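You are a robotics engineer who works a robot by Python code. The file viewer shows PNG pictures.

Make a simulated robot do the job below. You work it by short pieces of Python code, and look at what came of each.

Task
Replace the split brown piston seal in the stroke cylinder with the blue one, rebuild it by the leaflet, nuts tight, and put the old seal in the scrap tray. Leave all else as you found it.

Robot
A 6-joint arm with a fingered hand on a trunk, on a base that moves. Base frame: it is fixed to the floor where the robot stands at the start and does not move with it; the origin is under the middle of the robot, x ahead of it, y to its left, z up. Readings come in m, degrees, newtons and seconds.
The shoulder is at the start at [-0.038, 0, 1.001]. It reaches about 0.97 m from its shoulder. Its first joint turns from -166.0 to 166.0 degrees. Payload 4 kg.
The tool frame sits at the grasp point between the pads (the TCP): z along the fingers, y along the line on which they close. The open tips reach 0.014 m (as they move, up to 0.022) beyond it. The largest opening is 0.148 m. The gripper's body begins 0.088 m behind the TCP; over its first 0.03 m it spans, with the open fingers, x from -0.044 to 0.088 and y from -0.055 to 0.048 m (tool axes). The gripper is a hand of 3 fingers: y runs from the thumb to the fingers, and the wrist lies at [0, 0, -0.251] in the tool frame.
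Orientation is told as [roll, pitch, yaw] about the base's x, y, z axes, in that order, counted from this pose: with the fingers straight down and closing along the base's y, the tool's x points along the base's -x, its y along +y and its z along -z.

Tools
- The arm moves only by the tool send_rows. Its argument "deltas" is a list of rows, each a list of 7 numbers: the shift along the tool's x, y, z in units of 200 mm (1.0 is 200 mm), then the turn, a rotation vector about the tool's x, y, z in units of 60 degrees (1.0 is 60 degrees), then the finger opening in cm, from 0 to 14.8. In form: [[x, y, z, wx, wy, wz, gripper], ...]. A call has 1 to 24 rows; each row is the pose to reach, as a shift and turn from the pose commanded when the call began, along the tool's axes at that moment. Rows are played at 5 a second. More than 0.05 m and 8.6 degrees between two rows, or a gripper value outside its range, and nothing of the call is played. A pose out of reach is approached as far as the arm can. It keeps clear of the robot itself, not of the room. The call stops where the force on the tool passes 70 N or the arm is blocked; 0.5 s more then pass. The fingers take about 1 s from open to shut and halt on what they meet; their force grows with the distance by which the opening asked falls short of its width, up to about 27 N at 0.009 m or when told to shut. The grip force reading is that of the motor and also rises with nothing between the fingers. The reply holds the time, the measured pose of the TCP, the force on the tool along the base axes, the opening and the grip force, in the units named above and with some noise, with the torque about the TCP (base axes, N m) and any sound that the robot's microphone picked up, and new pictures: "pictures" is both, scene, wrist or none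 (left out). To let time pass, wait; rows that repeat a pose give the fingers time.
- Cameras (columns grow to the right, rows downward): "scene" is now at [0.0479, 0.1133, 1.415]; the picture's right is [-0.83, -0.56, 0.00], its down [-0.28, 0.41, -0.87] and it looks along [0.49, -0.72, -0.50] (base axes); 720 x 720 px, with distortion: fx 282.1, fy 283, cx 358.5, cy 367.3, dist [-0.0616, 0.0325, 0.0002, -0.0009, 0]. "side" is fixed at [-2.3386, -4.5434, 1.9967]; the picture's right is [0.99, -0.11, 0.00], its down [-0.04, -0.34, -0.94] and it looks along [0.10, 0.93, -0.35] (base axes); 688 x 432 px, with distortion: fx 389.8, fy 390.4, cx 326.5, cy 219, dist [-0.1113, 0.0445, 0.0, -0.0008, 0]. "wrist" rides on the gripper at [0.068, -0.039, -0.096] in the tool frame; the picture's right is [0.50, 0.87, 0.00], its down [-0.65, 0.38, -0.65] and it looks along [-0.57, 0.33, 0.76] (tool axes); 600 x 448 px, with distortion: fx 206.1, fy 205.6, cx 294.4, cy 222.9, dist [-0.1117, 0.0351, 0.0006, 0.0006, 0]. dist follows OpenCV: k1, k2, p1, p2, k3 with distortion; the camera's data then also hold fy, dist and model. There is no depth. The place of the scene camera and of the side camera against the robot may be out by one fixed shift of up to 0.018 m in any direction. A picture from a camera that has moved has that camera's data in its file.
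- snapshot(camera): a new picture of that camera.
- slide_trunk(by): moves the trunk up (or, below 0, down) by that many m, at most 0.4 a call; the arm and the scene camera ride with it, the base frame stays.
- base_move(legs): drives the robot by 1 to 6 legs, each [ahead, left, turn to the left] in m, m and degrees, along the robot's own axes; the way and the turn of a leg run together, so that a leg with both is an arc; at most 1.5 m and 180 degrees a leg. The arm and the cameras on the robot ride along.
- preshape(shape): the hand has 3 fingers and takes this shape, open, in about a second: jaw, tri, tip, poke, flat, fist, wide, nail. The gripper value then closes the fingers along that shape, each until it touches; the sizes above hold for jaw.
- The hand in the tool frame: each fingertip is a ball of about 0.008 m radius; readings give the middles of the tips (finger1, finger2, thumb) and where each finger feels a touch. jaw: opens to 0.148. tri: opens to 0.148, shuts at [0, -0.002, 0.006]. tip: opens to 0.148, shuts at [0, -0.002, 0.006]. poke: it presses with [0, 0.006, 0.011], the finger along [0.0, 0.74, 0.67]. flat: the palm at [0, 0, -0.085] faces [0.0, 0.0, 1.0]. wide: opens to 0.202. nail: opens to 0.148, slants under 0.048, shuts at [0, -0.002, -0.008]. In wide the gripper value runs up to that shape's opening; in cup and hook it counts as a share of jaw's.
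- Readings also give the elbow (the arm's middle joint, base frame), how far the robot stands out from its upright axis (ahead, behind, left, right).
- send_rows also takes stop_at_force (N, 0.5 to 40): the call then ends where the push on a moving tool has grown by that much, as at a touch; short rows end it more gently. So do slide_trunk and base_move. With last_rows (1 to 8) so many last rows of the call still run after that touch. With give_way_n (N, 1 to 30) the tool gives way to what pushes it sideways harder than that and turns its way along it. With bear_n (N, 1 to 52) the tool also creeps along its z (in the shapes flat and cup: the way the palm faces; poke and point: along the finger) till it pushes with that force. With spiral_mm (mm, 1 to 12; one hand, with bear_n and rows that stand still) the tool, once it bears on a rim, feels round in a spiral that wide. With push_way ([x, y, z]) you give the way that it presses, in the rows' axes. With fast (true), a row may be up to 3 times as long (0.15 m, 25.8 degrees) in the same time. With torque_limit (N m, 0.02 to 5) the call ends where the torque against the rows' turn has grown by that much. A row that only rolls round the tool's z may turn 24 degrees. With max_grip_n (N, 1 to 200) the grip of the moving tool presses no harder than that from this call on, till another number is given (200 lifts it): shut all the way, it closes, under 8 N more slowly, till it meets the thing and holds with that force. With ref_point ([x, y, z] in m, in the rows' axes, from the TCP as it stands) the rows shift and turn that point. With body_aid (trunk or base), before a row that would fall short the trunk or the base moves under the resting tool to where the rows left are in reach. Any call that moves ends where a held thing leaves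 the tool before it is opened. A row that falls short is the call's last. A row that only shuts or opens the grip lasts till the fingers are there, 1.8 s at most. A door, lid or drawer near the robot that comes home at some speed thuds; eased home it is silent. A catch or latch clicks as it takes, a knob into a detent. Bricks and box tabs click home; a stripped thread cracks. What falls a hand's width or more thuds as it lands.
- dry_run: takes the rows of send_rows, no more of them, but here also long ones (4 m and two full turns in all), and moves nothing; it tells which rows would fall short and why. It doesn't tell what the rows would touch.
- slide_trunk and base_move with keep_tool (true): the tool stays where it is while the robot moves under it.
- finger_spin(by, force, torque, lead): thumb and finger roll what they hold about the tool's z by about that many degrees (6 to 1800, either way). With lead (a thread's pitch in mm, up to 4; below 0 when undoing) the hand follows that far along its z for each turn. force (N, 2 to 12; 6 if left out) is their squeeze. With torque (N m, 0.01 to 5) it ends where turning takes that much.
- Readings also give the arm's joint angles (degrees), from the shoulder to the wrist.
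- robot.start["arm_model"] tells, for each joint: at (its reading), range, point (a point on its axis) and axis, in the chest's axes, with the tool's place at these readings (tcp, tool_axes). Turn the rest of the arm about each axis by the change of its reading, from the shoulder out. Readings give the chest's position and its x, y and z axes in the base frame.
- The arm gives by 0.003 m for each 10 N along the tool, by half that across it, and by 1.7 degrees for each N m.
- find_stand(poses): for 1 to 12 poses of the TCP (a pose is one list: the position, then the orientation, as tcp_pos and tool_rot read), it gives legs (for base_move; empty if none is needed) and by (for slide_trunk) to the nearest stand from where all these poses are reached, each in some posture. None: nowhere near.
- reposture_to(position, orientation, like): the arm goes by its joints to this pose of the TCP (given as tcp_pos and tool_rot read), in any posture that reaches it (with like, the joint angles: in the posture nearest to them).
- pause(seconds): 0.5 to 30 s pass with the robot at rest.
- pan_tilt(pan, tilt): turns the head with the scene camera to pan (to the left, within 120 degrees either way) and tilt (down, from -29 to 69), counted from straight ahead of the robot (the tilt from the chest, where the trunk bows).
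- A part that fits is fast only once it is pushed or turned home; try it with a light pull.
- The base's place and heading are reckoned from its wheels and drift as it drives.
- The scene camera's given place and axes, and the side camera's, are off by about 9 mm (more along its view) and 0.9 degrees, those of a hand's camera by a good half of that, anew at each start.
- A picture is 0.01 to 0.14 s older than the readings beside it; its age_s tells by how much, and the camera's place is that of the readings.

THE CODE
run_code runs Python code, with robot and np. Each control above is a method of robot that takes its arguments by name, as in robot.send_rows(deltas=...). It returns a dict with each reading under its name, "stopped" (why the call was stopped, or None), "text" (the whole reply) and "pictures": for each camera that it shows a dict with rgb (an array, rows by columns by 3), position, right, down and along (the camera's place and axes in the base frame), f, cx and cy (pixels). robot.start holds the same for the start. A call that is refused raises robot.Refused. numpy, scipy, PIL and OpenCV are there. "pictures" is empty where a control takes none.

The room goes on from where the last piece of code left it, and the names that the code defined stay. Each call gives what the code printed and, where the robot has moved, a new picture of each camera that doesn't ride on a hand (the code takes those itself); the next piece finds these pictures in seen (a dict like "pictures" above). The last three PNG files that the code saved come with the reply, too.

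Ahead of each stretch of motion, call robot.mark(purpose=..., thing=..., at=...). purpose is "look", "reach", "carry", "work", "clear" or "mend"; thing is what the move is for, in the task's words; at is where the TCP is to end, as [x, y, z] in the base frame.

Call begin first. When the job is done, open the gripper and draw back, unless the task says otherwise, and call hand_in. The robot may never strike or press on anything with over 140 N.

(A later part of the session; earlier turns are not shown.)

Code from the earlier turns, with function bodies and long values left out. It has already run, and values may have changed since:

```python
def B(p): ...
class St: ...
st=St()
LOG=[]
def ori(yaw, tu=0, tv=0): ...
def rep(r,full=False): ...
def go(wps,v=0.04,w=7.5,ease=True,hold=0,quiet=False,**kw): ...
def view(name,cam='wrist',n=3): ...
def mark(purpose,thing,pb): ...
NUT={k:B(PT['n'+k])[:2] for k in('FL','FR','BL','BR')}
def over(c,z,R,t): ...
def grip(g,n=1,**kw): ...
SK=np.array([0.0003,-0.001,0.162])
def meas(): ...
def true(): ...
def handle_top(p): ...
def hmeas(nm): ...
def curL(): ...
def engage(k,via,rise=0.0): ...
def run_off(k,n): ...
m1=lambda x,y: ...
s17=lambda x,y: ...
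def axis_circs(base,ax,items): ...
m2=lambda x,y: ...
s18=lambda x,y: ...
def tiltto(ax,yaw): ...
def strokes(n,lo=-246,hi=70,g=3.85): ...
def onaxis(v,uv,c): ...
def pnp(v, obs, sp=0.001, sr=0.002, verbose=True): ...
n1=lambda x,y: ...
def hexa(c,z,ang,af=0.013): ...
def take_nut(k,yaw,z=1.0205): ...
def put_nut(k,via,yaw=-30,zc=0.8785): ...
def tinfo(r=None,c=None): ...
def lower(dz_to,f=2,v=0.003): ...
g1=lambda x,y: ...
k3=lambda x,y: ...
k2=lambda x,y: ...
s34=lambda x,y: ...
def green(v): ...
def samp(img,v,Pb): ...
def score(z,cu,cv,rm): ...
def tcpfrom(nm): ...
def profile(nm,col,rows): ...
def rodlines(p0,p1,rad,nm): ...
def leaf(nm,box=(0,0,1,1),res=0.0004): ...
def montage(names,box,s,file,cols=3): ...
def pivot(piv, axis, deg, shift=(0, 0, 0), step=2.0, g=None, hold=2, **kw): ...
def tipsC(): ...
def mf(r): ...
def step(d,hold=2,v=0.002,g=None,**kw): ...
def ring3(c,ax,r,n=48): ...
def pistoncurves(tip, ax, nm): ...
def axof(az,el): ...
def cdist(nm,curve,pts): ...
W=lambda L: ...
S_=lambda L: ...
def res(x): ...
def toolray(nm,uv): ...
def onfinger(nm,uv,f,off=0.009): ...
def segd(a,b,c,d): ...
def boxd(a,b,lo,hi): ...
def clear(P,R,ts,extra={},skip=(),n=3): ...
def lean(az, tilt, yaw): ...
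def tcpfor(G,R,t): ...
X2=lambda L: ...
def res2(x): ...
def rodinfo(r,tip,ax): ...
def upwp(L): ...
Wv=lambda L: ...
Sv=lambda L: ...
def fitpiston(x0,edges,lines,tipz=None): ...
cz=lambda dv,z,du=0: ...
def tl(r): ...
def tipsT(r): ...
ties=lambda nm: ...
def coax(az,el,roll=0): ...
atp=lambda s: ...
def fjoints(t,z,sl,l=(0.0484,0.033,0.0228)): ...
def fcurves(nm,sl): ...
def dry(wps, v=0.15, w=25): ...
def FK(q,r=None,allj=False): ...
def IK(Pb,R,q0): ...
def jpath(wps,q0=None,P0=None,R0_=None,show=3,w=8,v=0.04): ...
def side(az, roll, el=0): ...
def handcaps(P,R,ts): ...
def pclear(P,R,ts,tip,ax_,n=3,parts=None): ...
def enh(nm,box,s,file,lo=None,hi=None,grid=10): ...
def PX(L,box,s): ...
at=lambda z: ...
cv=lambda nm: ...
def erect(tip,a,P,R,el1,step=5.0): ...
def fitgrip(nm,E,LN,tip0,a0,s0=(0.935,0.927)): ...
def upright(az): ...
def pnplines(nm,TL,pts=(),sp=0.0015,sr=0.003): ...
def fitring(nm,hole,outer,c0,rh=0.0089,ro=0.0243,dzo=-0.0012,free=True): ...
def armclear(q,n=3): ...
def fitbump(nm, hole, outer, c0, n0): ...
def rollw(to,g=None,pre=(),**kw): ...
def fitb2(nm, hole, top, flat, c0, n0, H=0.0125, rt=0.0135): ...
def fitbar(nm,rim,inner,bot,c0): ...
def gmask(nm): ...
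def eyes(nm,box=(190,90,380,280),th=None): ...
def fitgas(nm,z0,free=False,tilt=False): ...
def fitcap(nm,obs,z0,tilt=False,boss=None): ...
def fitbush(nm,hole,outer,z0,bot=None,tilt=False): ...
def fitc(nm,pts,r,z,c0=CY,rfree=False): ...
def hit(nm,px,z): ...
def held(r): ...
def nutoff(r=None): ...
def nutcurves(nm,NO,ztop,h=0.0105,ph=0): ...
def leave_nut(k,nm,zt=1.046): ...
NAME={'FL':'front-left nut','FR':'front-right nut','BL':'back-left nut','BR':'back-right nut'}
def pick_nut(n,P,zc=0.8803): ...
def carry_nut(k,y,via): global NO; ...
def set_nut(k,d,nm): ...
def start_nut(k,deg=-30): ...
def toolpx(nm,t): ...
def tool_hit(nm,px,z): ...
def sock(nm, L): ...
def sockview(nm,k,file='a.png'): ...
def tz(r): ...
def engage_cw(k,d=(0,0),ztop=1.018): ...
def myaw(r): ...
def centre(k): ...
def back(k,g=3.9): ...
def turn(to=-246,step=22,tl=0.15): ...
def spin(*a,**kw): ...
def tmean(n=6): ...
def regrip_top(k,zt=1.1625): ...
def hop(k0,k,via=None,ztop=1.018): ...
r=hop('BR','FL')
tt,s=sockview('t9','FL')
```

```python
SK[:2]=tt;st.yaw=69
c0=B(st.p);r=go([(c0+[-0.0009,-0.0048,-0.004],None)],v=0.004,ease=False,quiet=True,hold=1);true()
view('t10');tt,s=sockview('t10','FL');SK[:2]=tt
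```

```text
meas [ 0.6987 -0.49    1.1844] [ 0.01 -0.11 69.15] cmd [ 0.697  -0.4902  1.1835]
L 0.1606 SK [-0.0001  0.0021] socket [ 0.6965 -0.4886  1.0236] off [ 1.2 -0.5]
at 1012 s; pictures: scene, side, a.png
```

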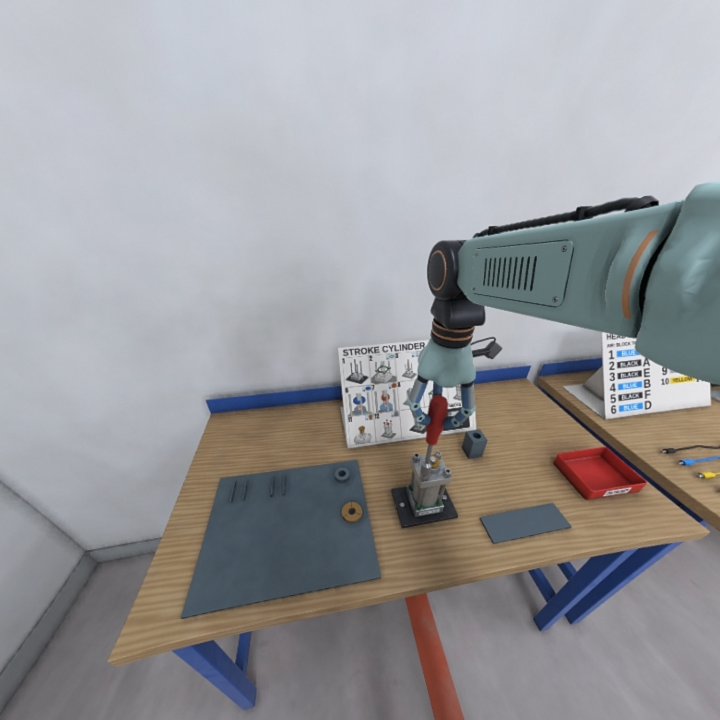

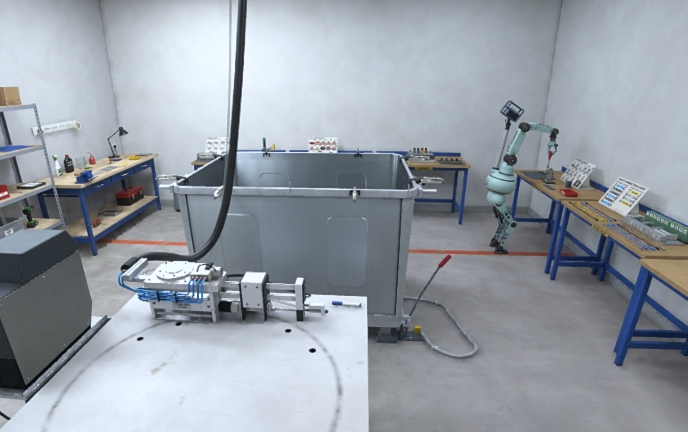

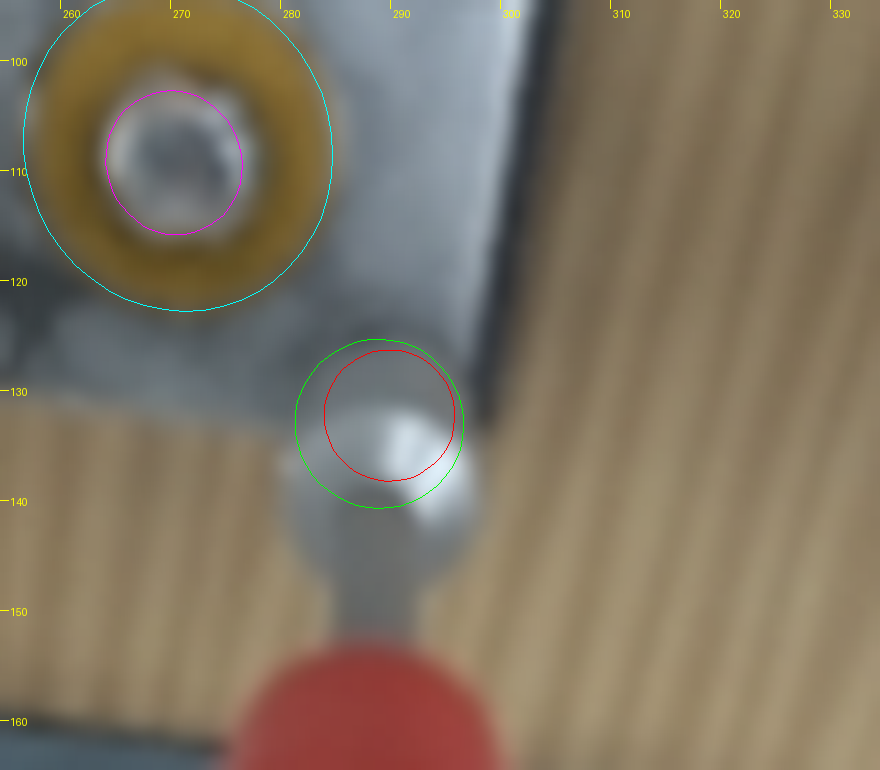

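```python
def rundown(k):
    r=spin(-246,dz=-0.0006,dxy=centre(k)*0.7,torque_limit=0.15);hmeas('tmp')
    for i in range(3):
        if r['stopped']: break
        r=back(k);r=turn();h=hmeas('tmp')
        if r['stopped'] or np.linalg.norm(r['wrist_force'][:2])>3.5 or not held(r): break
    return r
r,d=engage_cw('FL',np.array([-0.0015,0.0002]));true();hmeas('tmp')
if d>0.0085: r=rundown('FL')
```

```text
t 1013.3 tcpB [ 0.6958 -0.4886  1.1765] rotB [-0.  -0.1 69.1] F_B [ 0.2  0.4 -0.8] T_B [ 0.03  0.01 -0.02] w 0.0305 ff 27.1 stop stopped in row 5: the force on the tool changed by as much as was asked; the commanded pose now lies on the row's line, as far along as the tool got
   | touch: [[0.014, 0.0089, 0.0043], [-0.014, 0.0069, 0.0036], [0.0009, -0.0162, 0.0038]]
   | joints allow a turn about the tool's z of: [330.0, -10.0]
   | stopped in row 5: the force on the tool changed by as much as was asked; the commanded pose now lies on the row's line, as far along as the tool got
depth 0.0011
t 1016.1 tcpB [ 0.6933 -0.4912  1.1669] rotB [ 0.1 -0.2 -3.3] F_B [-0.4  0.  -0.5] T_B [0.03 0.03 0.03] w 0.0305 ff 26.8 stop None
   | touch: [[0.014, 0.0093, 0.004], [-0.0144, 0.006, 0.0042], [0.0014, -0.0151, 0.0038]]
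   | joints allow a turn about the tool's z of: [250.0, -80.0]
depth 0.0107
   meas [ 0.6947 -0.4913  1.167 ] [ 0.12 -0.18 -3.2 ] cmd [ 0.6934 -0.4913  1.1671]
   handle (np.float64(267.34), np.float64(153.59), 0.034) abs 1.2009
t 1019.1 yaw -246 tcp [ 0.6945 -0.4887  1.1675] F [-0.   0.6 -2.9] T [ 0.05 -0.   -0.02] w 0.0305 ff 27.5 [] 
   handle (np.float64(267.59), np.float64(153.57), 0.0341) abs 1.2008
t 1024.0 yaw 69 tcp [ 0.6946 -0.4882  1.167 ] F [0.2 0.5 0.3] T [-0.    0.02  0.  ] w 0.0397 ff 0.0 [] 
t 1029.1 yaw -246 tcp [ 0.696  -0.4889  1.1674] F [ 0.2 -0.6  0.5] T [0.01 0.03 0.02] w 0.0275 ff 27.0 [] 
   handle (np.float64(265.71), np.float64(152.52), 0.0329) abs 1.1995
t 1033.9 yaw 69 tcp [ 0.6963 -0.4883  1.1671] F [-0.7  0.2 -0.2] T [-0.02  0.02  0.01] w 0.0388 ff 0.1 [] 
t 1038.1 yaw -246 tcp [ 0.6956 -0.4878  1.1652] F [ 0.1 -0.8 -0.9] T [-0.05 -0.02 -0.01] w 0.0266 ff 27.1 [] 
   handle (np.float64(266.48), np.float64(152.93), 0.0334) abs 1.1978
t 1042.7 yaw 69 tcp [ 0.6952 -0.488   1.1651] F [-0.8 -0.6  0.2] T [0.02 0.01 0.01] w 0.0388 ff 0.0 [] 
t 1046.6 yaw -246 tcp [ 0.6964 -0.4888  1.1636] F [-0.4 -0.2  0.2] T [ 0.04 -0.    0.08] w 0.0285 ff 25.6 [] 
   handle (np.float64(267.65), np.float64(153.64), 0.0342) abs 1.197
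at 1047 s; pictures: scene, side
```

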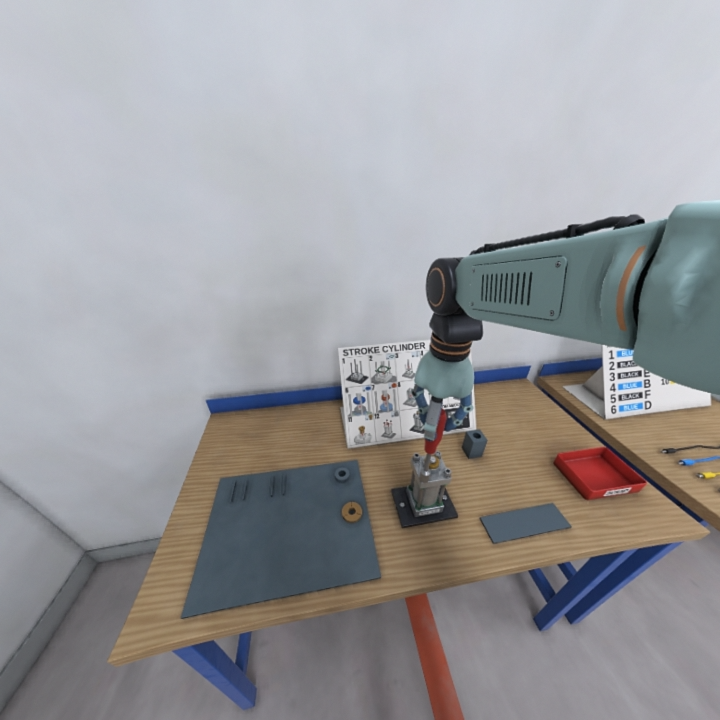

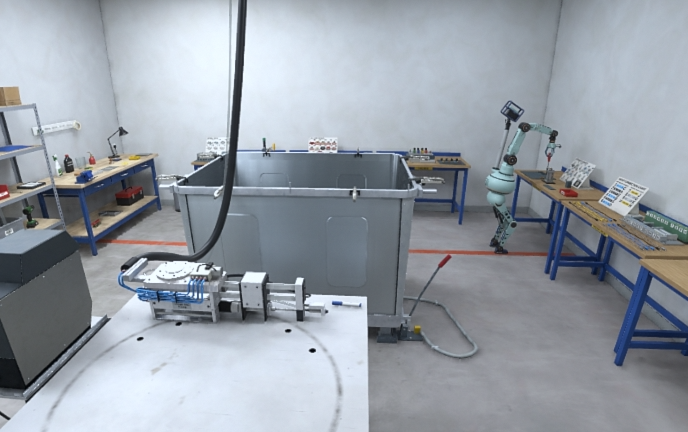

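```python
def finish(k,extra=100):
    r=back(k);hmeas('tmp');r=turn(step=14,tl=0.12)
    if not r['stopped']:
        r=back(k);hmeas('tmp');r=turn(step=14,tl=0.12)
        if not r['stopped']: return r
    y0=st.yaw;print('snug at',round(y0))
    if y0-extra<-246:
        print('not enough wrist travel');return r
    r=spin(y0-extra,step=9,torque_limit=0.34);return r
r=finish('FL');tmean(3)
```

```text
t 1051.6 yaw 69 tcp [ 0.6967 -0.4866  1.1647] F [ 0.6  0.4 -0.5] T [ 0.02 -0.01  0.02] w 0.0377 ff 0.1 [] 
   handle (np.float64(263.16), np.float64(150.93), 0.0311) abs 1.195
t 1054.7 yaw -39 tcp [ 0.6975 -0.4879  1.1627] F [-0.4 -0.3 -0.7] T [0.   0.05 0.11] w 0.0273 ff 27.3 [] stopped in row 10: the torque grew by the amount asked; the commanded pose is now the measured one
snug at -39
t 1057.9 yaw -139 tcp [ 0.6962 -0.4885  1.1628] F [-1.5 -0.1  0.6] T [-0.    0.01  0.32] w 0.0272 ff 27.3 [] 
torque [0.37 0.35 0.35] mean 0.357
at 1059 s; pictures: scene, side
```

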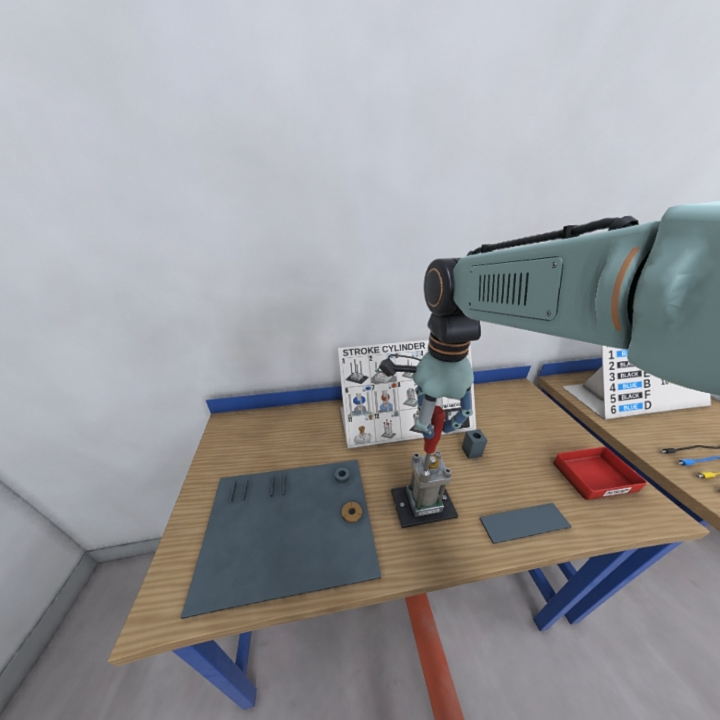

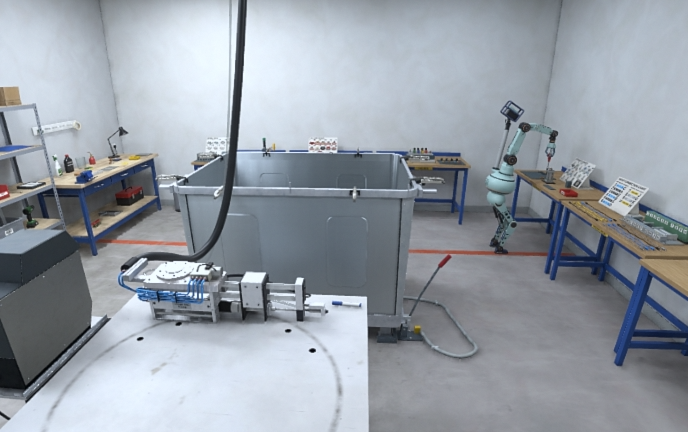

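```python
def hop(k0,k,ztop=1.018):
    mark('carry','nut driver',[*NUT[k],1.169]);c0=B(st.p)
    r=go([(c0+[0,0,0.021],None,0)],v=0.007,ease=False,stop_at_force=8,quiet=True);rep(r)
    if r['stopped']: return r
    view('tmp');L=0.162-(handle_top('tmp')[2]-0.0323);px,t=sock('tmp',L);SK[:]=[*(t-[0.0008,-0.0004]),L];print('SK',SK)
    t=over(NUT[k]+[0.0,0.0003],ztop+L+0.008,ori(69),SK);m=(NUT[k0]+NUT[k])/2
    diag=np.linalg.norm(NUT[k0]-NUT[k])>0.06;zc=(1.031 if diag else 1.026)+L+0.012
    r=go([([c0[0],c0[1],zc-0.006],ori(69)),([*m,zc],None),([t[0],t[1],zc-0.005],None),(t,None)],v=0.016,hold=1,quiet=True);rep(r);true();st.yaw=69;return r
r=regrip_top('FL')
r=hop('FL','FR');view('t11');tt,s=sockview('t11','FR');SK[:2]=tt
```

```text
t 1063.5 yaw 69 tcp [ 0.6965 -0.4868  1.1623] F [-0.5  0.  -0.4] T [-0.01 -0.02 -0.02] w 0.0381 ff 0.1 [] 
   handle (np.float64(265.59), np.float64(152.11), 0.0328) abs 1.1943
w 0.0289 27.3 [[0.015, 0.0098, 0.0049], [-0.0145, 0.0073, 0.0046], [0.0019, -0.0165, 0.0055]]
t 1066.0 tcpB [ 0.6955 -0.4864  1.1833] rotB [ 0.1  0.3 68.8] F_B [ 0.1 -0.1 -2. ] T_B [-0.02 -0.01 -0.01] w 0.0289 ff 26.7 stop None
   | touch: [[0.0107, 0.011, 0.0049], [-0.0173, 0.0049, 0.0053], [0.0013, -0.0142, 0.0045]]
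   | joints allow a turn about the tool's z of: [330.0, -10.0]
SK [0.0034 0.0021 0.1582]
t 1067.5 tcpB [ 0.6958 -0.5384  1.186 ] rotB [ 0.2  0.3 68.8] F_B [ 0.6 -0.1 -1.2] T_B [-0.04  0.02  0.03] w 0.0289 ff 26.8 stop None
   | touch: [[0.0129, 0.0102, 0.0049], [-0.0144, 0.0071, 0.0059], [0.0022, -0.0166, 0.0055]]
   | joints allow a turn about the tool's z of: [330.0, 0.0]
   meas [ 0.697  -0.5381  1.1868] [ 0.21  0.25 68.79] cmd [ 0.6984 -0.5378  1.1842]
L 0.1589 SK [0.0028 0.0015] socket [ 0.6939 -0.5398  1.0278] off [-1.3  0.7]
at 1068 s; pictures: scene, side, a.png
```

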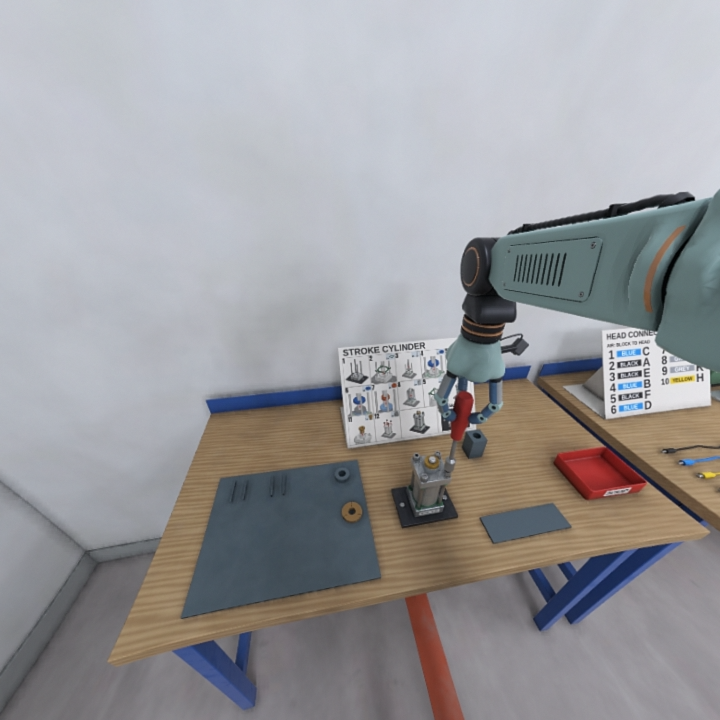

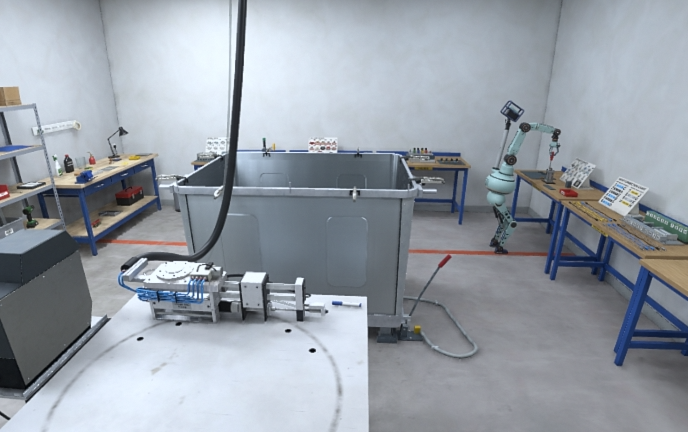

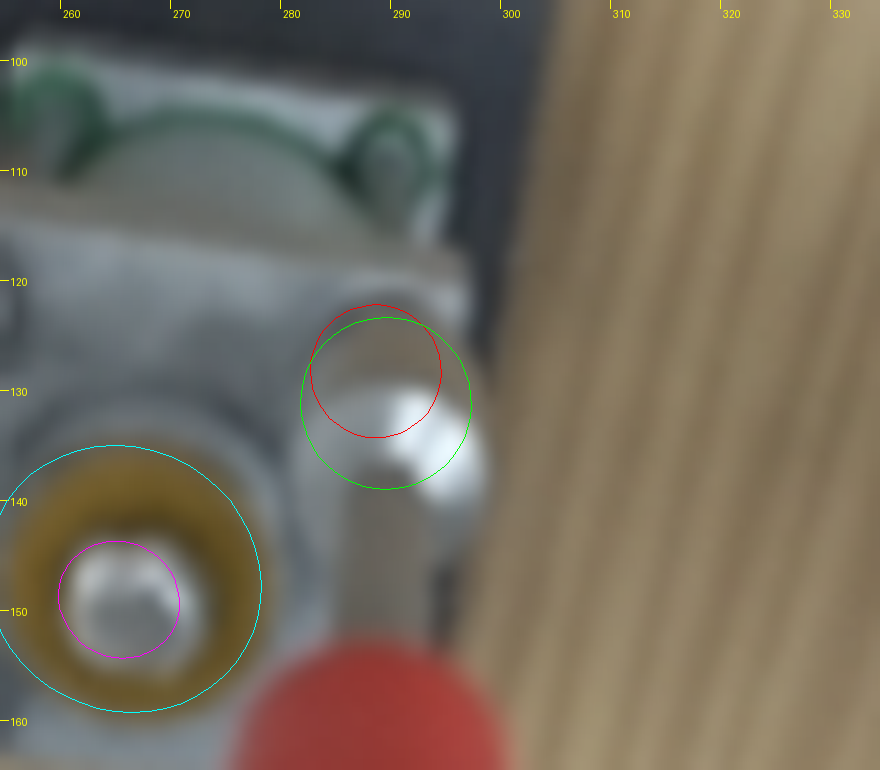

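```python
r,d=engage_cw('FR',np.array([0.0,-0.0004]));true();hmeas('tmp')
if d>0.0085:
    r=rundown('FR')
    if not r['stopped'] and held(r) and np.linalg.norm(r['wrist_force'][:2])<3.5: r=finish('FR');tmean(2)
```

```text
t 1069.2 tcpB [ 0.6973 -0.5389  1.175 ] rotB [ 0.1  0.3 68.8] F_B [-0.2  0.8  0.4] T_B [-0.01  0.02  0.  ] w 0.029 ff 26.7 stop stopped in row 6: the force on the tool changed by as much as was asked; the commanded pose now lies on the row's line, as far along as the tool got
   | touch: [[0.0143, 0.0096, 0.0049], [-0.0138, 0.0066, 0.0049], [0.0014, -0.0151, 0.0058]]
   | joints allow a turn about the tool's z of: [330.0, 0.0]
   | stopped in row 6: the force on the tool changed by as much as was asked; the commanded pose now lies on the row's line, as far along as the tool got
depth 0.0009
t 1072.1 tcpB [ 0.6979 -0.5431  1.1698] rotB [-0.1  0.  -3.1] F_B [-0.9  0.3  0.1] T_B [0.03 0.08 0.03] w 0.0289 ff 27.1 stop None
   | touch: [[0.0141, 0.01, 0.0053], [-0.015, 0.0075, 0.0052], [0.0016, -0.0157, 0.0056]]
   | joints allow a turn about the tool's z of: [260.0, -80.0]
depth 0.0061
t 1074.3 tcpB [ 0.6949 -0.543   1.1637] rotB [  0.1  -0.1 -66.4] F_B [0.3 0.8 2.1] T_B [0.05 0.07 0.04] w 0.029 ff 27.1 stop None
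   | touch: [[0.0137, 0.0099, 0.0053], [-0.0152, 0.0065, 0.0042], [0.0021, -0.0153, 0.0049]]
   | joints allow a turn about the tool's z of: [200.0, -140.0]
depth 0.0122
   meas [ 0.6956 -0.5435  1.1645] [  0.06  -0.01 -66.34] cmd [ 0.6958 -0.5435  1.1631]
   handle (np.float64(270.11), np.float64(152.68), 0.0358) abs 1.1995
t 1076.5 yaw -246 tcp [ 0.6968 -0.5421  1.1641] F [-0.3  0.5  0.7] T [ 0.06  0.01 -0.01] w 0.0289 ff 27.4 [] 
   handle (np.float64(269.74), np.float64(153.76), 0.0355) abs 1.1988
t 1081.6 yaw 69 tcp [ 0.695  -0.5406  1.1645] F [-0.1 -0.3 -1.2] T [ 0.02 -0.01  0.  ] w 0.0392 ff 0.1 [] 
t 1086.1 yaw -246 tcp [ 0.6957 -0.5414  1.163 ] F [0.6 0.2 0.8] T [0.01 0.02 0.  ] w 0.027 ff 26.9 [] 
   handle (np.float64(271.3), np.float64(153.76), 0.0365) abs 1.1987
t 1090.9 yaw 69 tcp [ 0.6955 -0.5419  1.1633] F [-0.1 -0.6 -0.3] T [-0.06  0.02  0.  ] w 0.0388 ff 0.0 [] 
t 1095.2 yaw -246 tcp [ 0.6952 -0.5401  1.1614] F [-0.5 -1.  -0.1] T [-0.03 -0.01  0.02] w 0.025 ff 26.3 [] 
   handle (np.float64(274.73), np.float64(155.47), 0.0387) abs 1.1993
t 1099.9 yaw 69 tcp [ 0.6947 -0.5397  1.1612] F [-0.3 -0.5  1.3] T [ 0.   -0.01  0.01] w 0.0394 ff 0.2 [] 
t 1104.2 yaw -246 tcp [ 0.6959 -0.5404  1.1605] F [-0.3  0.6  0.4] T [-0.04  0.02 -0.01] w 0.0281 ff 19.4 [] 
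   handle (np.float64(273.59), np.float64(154.87), 0.038) abs 1.1977
t 1109.3 yaw 69 tcp [ 0.6954 -0.54    1.161 ] F [ 0.1 -0.5 -0.2] T [ 0.02  0.02 -0.01] w 0.0388 ff 0.0 [] 
   handle (np.float64(270.44), np.float64(153.98), 0.036) abs 1.1962
t 1114.4 yaw -171 tcp [ 0.695  -0.54    1.1585] F [-0.3  0.1 -0.4] T [-0.06  0.02 -0.03] w 0.0271 ff 27.0 [] stopped in row 20: the torque grew by the amount asked; the commanded pose is now the measured one
snug at -171
not enough wrist travel
torque [ 0.01 -0.03] mean -0.010
at 1115 s; pictures: scene, side
```

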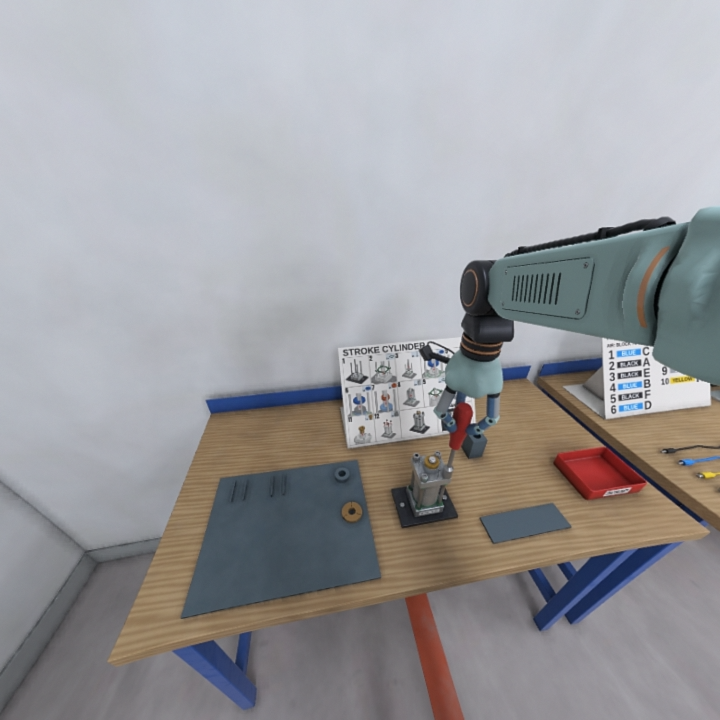

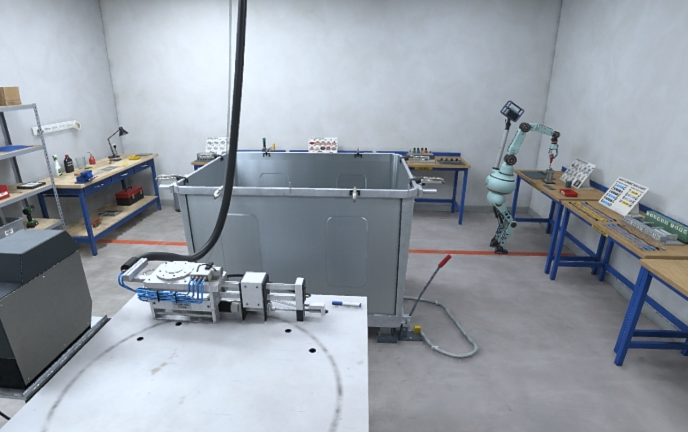

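```python
h=hmeas('tmp');print(h)
from PIL import Image
p=robot.snapshot(camera='wrist')
print(p.keys())
im=p['pictures']['wrist']['rgb'] if 'pictures' in p else p['rgb']
Image.fromarray(im).resize((1200,896)).save('a.png')
```

```text
handle (np.float64(271.56), np.float64(153.68), 0.0367) abs 1.1944
1.1944
dict_keys(['stopped', 'text', 'taken', 'pictures'])
at 1115 s; pictures: a.png
```

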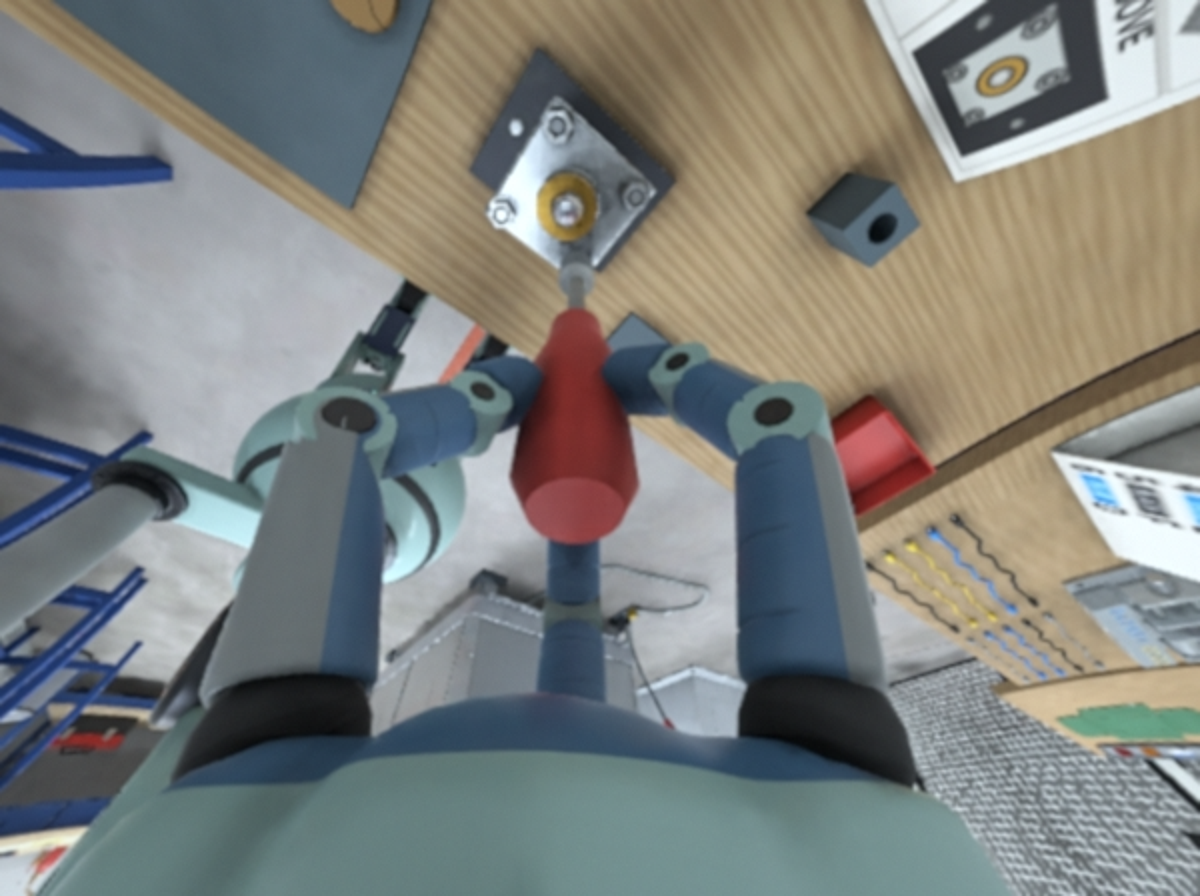

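```python
mark('work',NAME['FR'],B(st.p))
r=spin(-246,step=9,torque_limit=0.34);tmean(3)
```

```text
t 1118.1 yaw -213 tcp [ 0.6943 -0.5385  1.1582] F [-0.4  0.4  0.8] T [0.   0.05 0.22] w 0.0269 ff 27.3 [] stopped in row 6: the torque grew by the amount asked; the commanded pose is now the measured one
torque [0.25 0.27 0.22] mean 0.247
at 1120 s; pictures: scene, side
```

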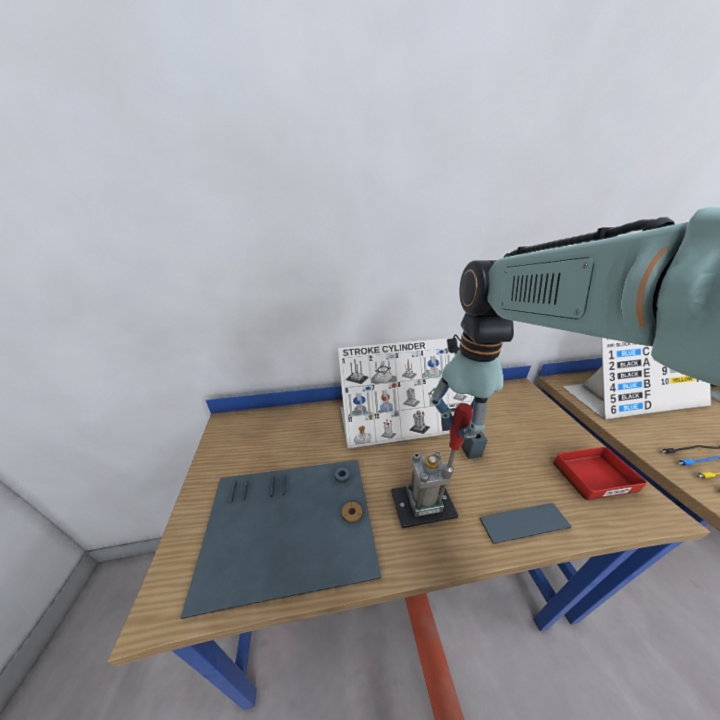

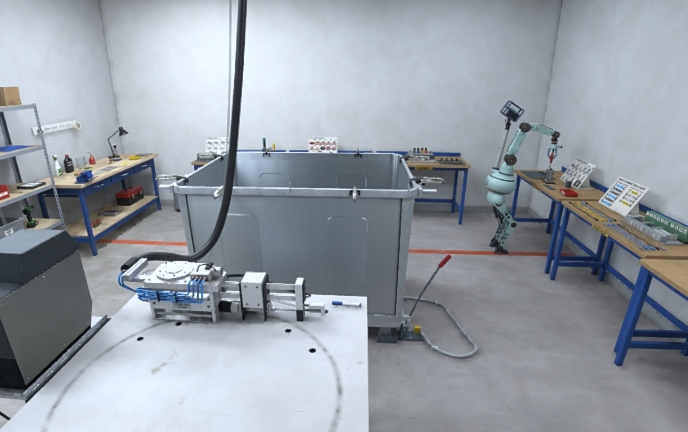

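```python
for l in LOG[-75:]:
    if 'wrist_torque' in l:
        print(l['time_s'], np.round(B(np.array(l['tcp_pos'])),4), l['tool_rot'], 'Tz',round(tz(l),2), l['width'], (l['stopped'] or '')[:60])
```

```text
894.8 [ 0.6284 -0.8084  0.8944] [0.1, 0.3, -41.1] Tz 0.0 0.0097 
898.2 [ 0.6916 -0.5415  1.0339] [0.2, 0.1, -37.0] Tz 0.01 0.0097 
900.5 [ 0.6945 -0.5411  1.0211] [0.2, 0.1, -37.0] Tz -0.03 0.0097 stopped in row 9: the force on the tool changed by as much a
902.0 [ 0.6921 -0.5399  1.02  ] [0.0, 0.0, -67.2] Tz 0.01 0.0098 
903.2 [ 0.6918 -0.5401  1.0205] [0.0, 0.2, -67.0] Tz 0.02 0.0105 stopped in row 3: the force on the tool changed by as much a
907.7 [ 0.626  -0.7589  0.9012] [0.4, 0.0, 19.2] Tz 0.0 0.0256 
908.8 [ 0.6307 -0.7609  0.8813] [0.3, 0.0, 19.0] Tz -0.03 0.0259 
911.4 [ 0.631  -0.7611  0.8939] [0.3, 0.0, 19.1] Tz 0.0 0.0082 
914.5 [ 0.748  -0.5404  1.0334] [0.1, -0.3, 52.1] Tz 0.0 0.0082 
916.9 [ 0.7471 -0.5403  1.0214] [0.1, -0.4, 52.1] Tz 0.0 0.0082 stopped in row 9: the force on the tool changed by as much a
918.2 [ 0.7459 -0.5405  1.0205] [0.2, -0.3, 26.0] Tz 0.01 0.0081 
919.5 [ 0.7459 -0.5405  1.021 ] [0.2, -0.2, 26.1] Tz 0.01 0.008 stopped in row 4: the force on the tool changed by as much a
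922.8 [ 0.6308 -0.7089  0.9009] [0.4, -0.3, 19.1] Tz -0.01 0.0259 
923.9 [ 0.6279 -0.7097  0.8802] [0.4, -0.2, 19.1] Tz -0.03 0.026 
925.8 [ 0.6269 -0.7098  0.8949] [0.3, -0.3, 19.1] Tz -0.01 0.0106 
929.0 [ 0.7468 -0.4882  1.0331] [0.2, 0.1, 23.1] Tz 0.01 0.0111 
931.5 [ 0.747  -0.4876  1.0202] [0.2, 0.1, 23.1] Tz -0.01 0.0111 stopped in row 10: the force on the tool changed by as much 
933.0 [ 0.7471 -0.4879  1.0197] [0.1, -0.1, -3.0] Tz 0.0 0.0111 
934.2 [ 0.7471 -0.4879  1.0203] [0.0, -0.1, -2.9] Tz 0.02 0.0111 stopped in row 4: the force on the tool changed by as much a
938.2 [ 0.8455 -0.7155  1.0834] [0.0, 0.0, -61.1] Tz -0.01 0.0601 
939.6 [ 0.85   -0.7126  1.0292] [0.1, -0.1, -61.0] Tz 0.02 0.0444 
942.3 [ 0.8488 -0.7135  1.1245] [0.1, -0.1, -61.0] Tz -0.03 0.025 
946.2 [ 0.7464 -0.539   1.1933] [0.2, -0.4, 58.9] Tz 0.0 0.025 
948.0 [ 0.7477 -0.539   1.1769] [0.2, -0.3, 58.9] Tz 0.0 0.0257 stopped in row 7: the force on the tool changed by as much a
950.8 [ 0.7479 -0.5395  1.1672] [0.4, -0.1, -12.9] Tz 0.0 0.0255 
953.6 [ 0.7483 -0.5424  1.166 ] [-0.1, -0.3, 102.9] Tz 0.0 0.0255 
958.2 [ 0.7471 -0.5408  1.1652] [0.3, -0.1, 58.1] Tz 0.02 0.0398 
962.7 [ 0.7473 -0.5421  1.1641] [-0.1, -0.3, 102.7] Tz 0.01 0.0268 
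967.3 [ 0.7462 -0.5404  1.1651] [0.2, -0.1, 58.1] Tz -0.01 0.0389 
971.6 [ 0.7481 -0.5405  1.1636] [0.0, -0.2, 102.8] Tz -0.02 0.0285 
976.3 [ 0.7466 -0.5404  1.1636] [0.1, 0.0, 58.2] Tz -0.04 0.0381 
980.2 [ 0.7465 -0.5388  1.1606] [-0.2, 0.0, 103.1] Tz 0.04 0.0287 
985.1 [ 0.7465 -0.5408  1.1616] [0.2, -0.2, 58.2] Tz 0.02 0.0391 
989.3 [ 0.7464 -0.5408  1.1607] [-0.1, 0.1, -109.9] Tz 0.08 0.0292 stopped in row 14: the torque grew by the amount asked; the 
990.2 [ 0.7463 -0.5409  1.1618] [0.1, -0.1, -119.4] Tz 0.18 0.0295 
991.1 [ 0.7461 -0.5402  1.1604] [0.1, -0.3, -129.4] Tz 0.19 0.03 
992.1 [ 0.7468 -0.5398  1.1606] [0.3, -0.2, -139.2] Tz 0.24 0.03 
992.8 [ 0.7469 -0.54    1.1607] [0.0, -0.2, -149.0] Tz 0.22 0.0299 
993.7 [ 0.747  -0.5405  1.1615] [-0.1, 0.0, -161.4] Tz 0.25 0.0287 
994.6 [ 0.7465 -0.5404  1.1615] [0.4, 0.3, -173.1] Tz 0.26 0.0287 
995.5 [ 0.7475 -0.5406  1.1614] [-0.2, 0.1, 174.9] Tz 0.31 0.0288 
996.6 [ 0.7473 -0.5407  1.1615] [-0.1, 0.2, 162.9] Tz 0.37 0.0287 
997.7 [ 0.7473 -0.5406  1.1624] [0.1, -0.1, 150.9] Tz 0.29 0.0281 
1005.2 [ 0.7477 -0.5402  1.1618] [0.0, 0.0, 58.7] Tz 0.03 0.0402 
1009.0 [ 0.7468 -0.54    1.1774] [0.0, 0.1, 58.5] Tz 0.01 0.0305 
1011.0 [ 0.6966 -0.4848  1.1883] [0.0, 0.0, 58.3] Tz 0.0 0.0305 
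1011.8 [ 0.6978 -0.4902  1.1838] [0.0, -0.2, 58.5] Tz 0.01 0.0305 
1013.3 [ 0.6958 -0.4886  1.1765] [0.0, -0.1, 58.5] Tz -0.02 0.0305 stopped in row 5: the force on the tool changed by as much a
1016.1 [ 0.6933 -0.4912  1.1669] [0.1, -0.2, -13.9] Tz 0.03 0.0305 
1019.1 [ 0.6934 -0.4883  1.1667] [-0.3, 0.4, 103.3] Tz -0.02 0.0305 
1024.0 [ 0.6935 -0.4878  1.1662] [0.1, 0.1, 58.6] Tz 0.0 0.0397 
1029.1 [ 0.6949 -0.4885  1.1666] [0.0, 0.1, 103.5] Tz 0.02 0.0275 
1033.9 [ 0.6952 -0.4879  1.1663] [0.0, 0.1, 58.5] Tz 0.01 0.0388 
1038.1 [ 0.6945 -0.4874  1.1644] [0.1, 0.0, 103.2] Tz -0.01 0.0266 
1042.7 [ 0.6941 -0.4876  1.1643] [0.0, 0.1, 58.5] Tz 0.01 0.0388 
1046.6 [ 0.6953 -0.4884  1.1628] [0.0, 0.0, 103.4] Tz 0.08 0.0285 
1051.6 [ 0.6956 -0.4862  1.1639] [0.0, -0.1, 58.5] Tz 0.02 0.0377 
1054.7 [ 0.6964 -0.4875  1.1619] [-0.2, 0.0, -49.7] Tz 0.11 0.0273 stopped in row 10: the torque grew by the amount asked; the 
1057.9 [ 0.6951 -0.4881  1.162 ] [0.0, -0.2, -148.7] Tz 0.32 0.0272 
1063.5 [ 0.6954 -0.4864  1.1615] [0.0, 0.2, 58.3] Tz -0.02 0.0381 
1066.0 [ 0.6955 -0.4864  1.1833] [0.1, 0.3, 58.2] Tz -0.01 0.0289 
1067.5 [ 0.6958 -0.5384  1.186 ] [0.2, 0.3, 58.2] Tz 0.03 0.0289 
1069.2 [ 0.6973 -0.5389  1.175 ] [0.1, 0.3, 58.2] Tz 0.0 0.029 stopped in row 6: the force on the tool changed by as much a
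1072.1 [ 0.6979 -0.5431  1.1698] [-0.1, 0.0, -13.7] Tz 0.03 0.0289 
1074.3 [ 0.6949 -0.543   1.1637] [0.1, -0.1, -77.0] Tz 0.04 0.029 
1076.5 [ 0.6957 -0.5417  1.1633] [0.0, -0.5, 103.2] Tz -0.01 0.0289 
1081.6 [ 0.6939 -0.5402  1.1637] [0.1, 0.2, 58.2] Tz 0.0 0.0392 
1086.1 [ 0.6946 -0.541   1.1622] [0.1, -0.3, 103.4] Tz 0.0 0.027 
1090.9 [ 0.6944 -0.5415  1.1625] [-0.2, -0.1, 58.4] Tz 0.0 0.0388 
1095.2 [ 0.6941 -0.5397  1.1606] [-0.2, 0.0, 103.2] Tz 0.02 0.025 
1099.9 [ 0.6936 -0.5393  1.1604] [0.2, 0.1, 58.4] Tz 0.01 0.0394 
1104.2 [ 0.6948 -0.54    1.1597] [-0.1, -0.3, 102.9] Tz -0.01 0.0281 
1109.3 [ 0.6943 -0.5396  1.1602] [0.1, 0.0, 58.5] Tz -0.01 0.0388 
1114.4 [ 0.6939 -0.5396  1.1577] [0.0, 0.1, 177.9] Tz -0.03 0.0271 stopped in row 20: the torque grew by the amount asked; the 
1118.1 [ 0.6932 -0.5381  1.1574] [0.1, -0.1, 136.1] Tz 0.22 0.0269 stopped in row 6: the torque grew by the amount asked; the c
at 1120 s; pictures: none, as the robot has not moved
```

```python
r=spin(-246,step=9,torque_limit=0.25);tmean(4)
```

```text
t 1121.7 yaw -244 tcp [ 0.6948 -0.5389  1.1578] F [0.4 0.9 0. ] T [ 0.01 -0.01  0.45] w 0.0272 ff 26.8 [] stopped in row 4: the torque grew by the amount asked; the commanded pose is now the measured one
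torque [0.47 0.49 0.47 0.54] mean 0.492
at 1124 s; pictures: scene, side
```

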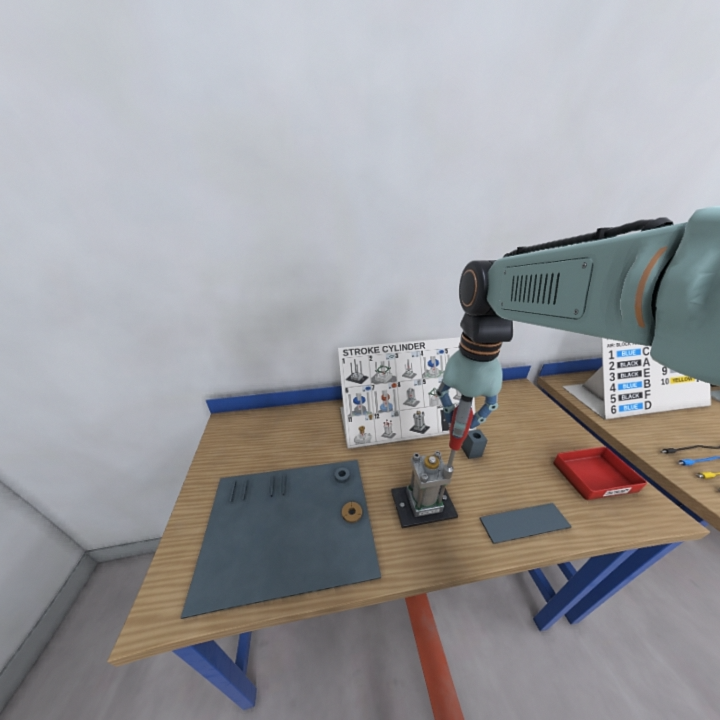

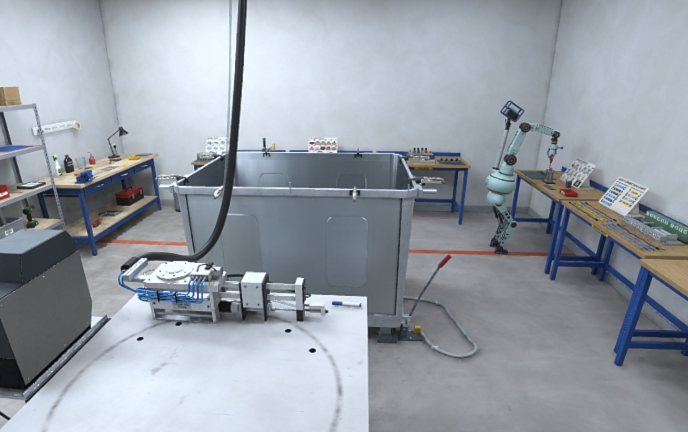

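```python
print([l for l in st.r['text'].split('\n') if 'heard' in l])
r=regrip_top('FR')
r=hop('FR','BL');view('s1');tt,s=sockview('s1','BL')
```

```text
[]
t 1128.8 yaw 69 tcp [ 0.6948 -0.5411  1.1618] F [ 0.5 -0.1 -0.1] T [0.02 0.02 0.01] w 0.0396 ff 0.0 [] 
   handle (np.float64(267.86), np.float64(153.34), 0.0343) abs 1.1953
w 0.0272 27.0 [[0.0132, 0.0069, 0.0049], [-0.0131, 0.0093, 0.0048], [-0.0015, -0.0148, 0.0057]]
t 1131.9 tcpB [ 0.6952 -0.5402  1.1801] rotB [-0.2  0.1 68.1] F_B [-0.3  0.4 -0.6] T_B [0.01 0.02 0.01] w 0.0272 ff 27.2 stop None
   | touch: [[0.0128, 0.0068, 0.0057], [-0.0133, 0.0092, 0.0055], [-0.0013, -0.0153, 0.0048]]
   | joints allow a turn about the tool's z of: [330.0, 0.0]
SK [0.0008 0.0001 0.1586]
t 1134.0 tcpB [ 0.7498 -0.487   1.1839] rotB [-0.2  0.1 68.1] F_B [-0.2  0.3 -1.2] T_B [ 0.03  0.04 -0.01] w 0.0272 ff 27.8 stop None
   | touch: [[0.0129, 0.007, 0.0055], [-0.0128, 0.0091, 0.0044], [-0.0011, -0.0145, 0.0045]]
   | joints allow a turn about the tool's z of: [320.0, -10.0]
   meas [ 0.7503 -0.4872  1.1851] [-0.16  0.07 68.16] cmd [ 0.7481 -0.4871  1.1846]
L 0.1585 SK [ 0.0005 -0.0001] socket [ 0.75   -0.4876  1.0271] off [2.3 0.6]
at 1134 s; pictures: scene, side, a.png
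```

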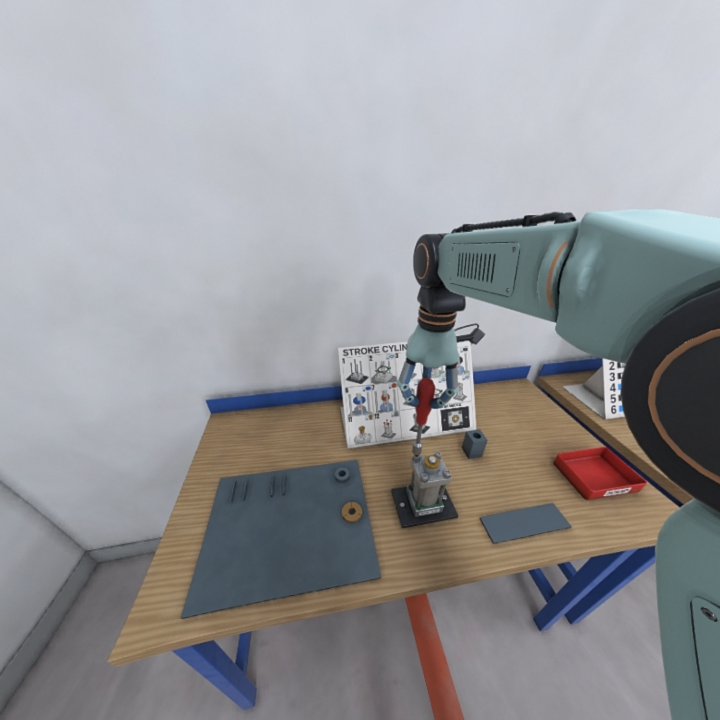

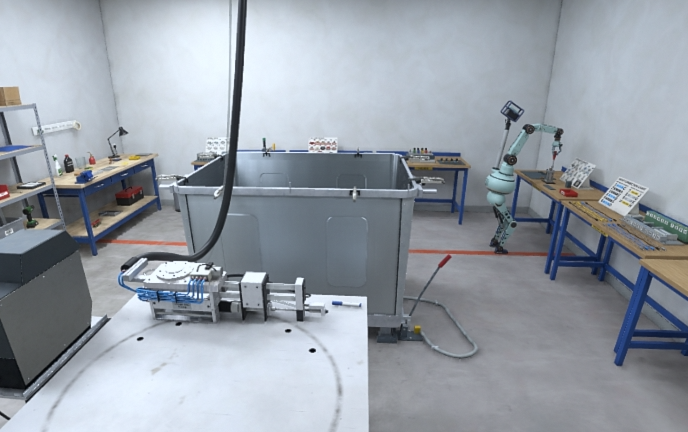

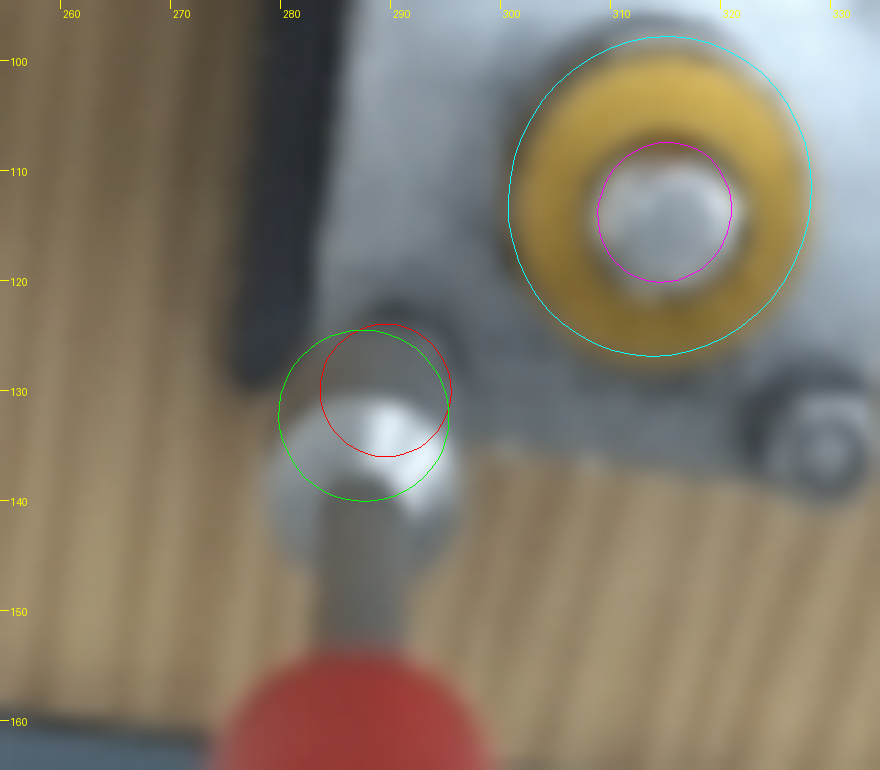

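```python
SK[:2]=tt
r,d=engage_cw('BL',d=(-0.0023,-0.0005));hmeas('tmp')
```

```text
t 1135.6 tcpB [ 0.7473 -0.4889  1.1759] rotB [-0.2  0.1 68.1] F_B [-0.9  0.5 -0.6] T_B [-0.02  0.01 -0.03] w 0.0277 ff 27.2 stop stopped in row 6: the force on the tool changed by as much as was asked; the commanded pose now lies on the row's line, as far along as the tool got
   | touch: [[0.0131, 0.0066, 0.0051], [-0.0131, 0.0095, 0.0055], [-0.0006, -0.0146, 0.0042]]
   | joints allow a turn about the tool's z of: [320.0, -10.0]
   | stopped in row 6: the force on the tool changed by as much as was asked; the commanded pose now lies on the row's line, as far along as the tool got
depth -0.0004
t 1138.4 tcpB [ 0.7468 -0.4884  1.1671] rotB [ 0.1  0.1 -3.9] F_B [-0.   0.2 -1.9] T_B [-0.    0.01  0.04] w 0.0275 ff 26.4 stop None
   | touch: [[0.0133, 0.0063, 0.0057], [-0.0126, 0.0092, 0.0054], [-0.0004, -0.014, 0.0041]]
   | joints allow a turn about the tool's z of: [250.0, -80.0]
depth 0.0084
t 1140.8 tcpB [ 0.7464 -0.4903  1.164 ] rotB [ -0.   -0.2 -67. ] F_B [-0.3  1.8  3.1] T_B [0.1  0.02 0.01] w 0.0274 ff 27.0 stop None
   | touch: [[0.0136, 0.0074, 0.0057], [-0.0136, 0.0093, 0.0051], [-0.0016, -0.0146, 0.0041]]
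   | joints allow a turn about the tool's z of: [190.0, -150.0]
depth 0.0115
   handle (np.float64(270.81), np.float64(153.27), 0.0362) abs 1.2002
at 1141 s; pictures: scene, side
```

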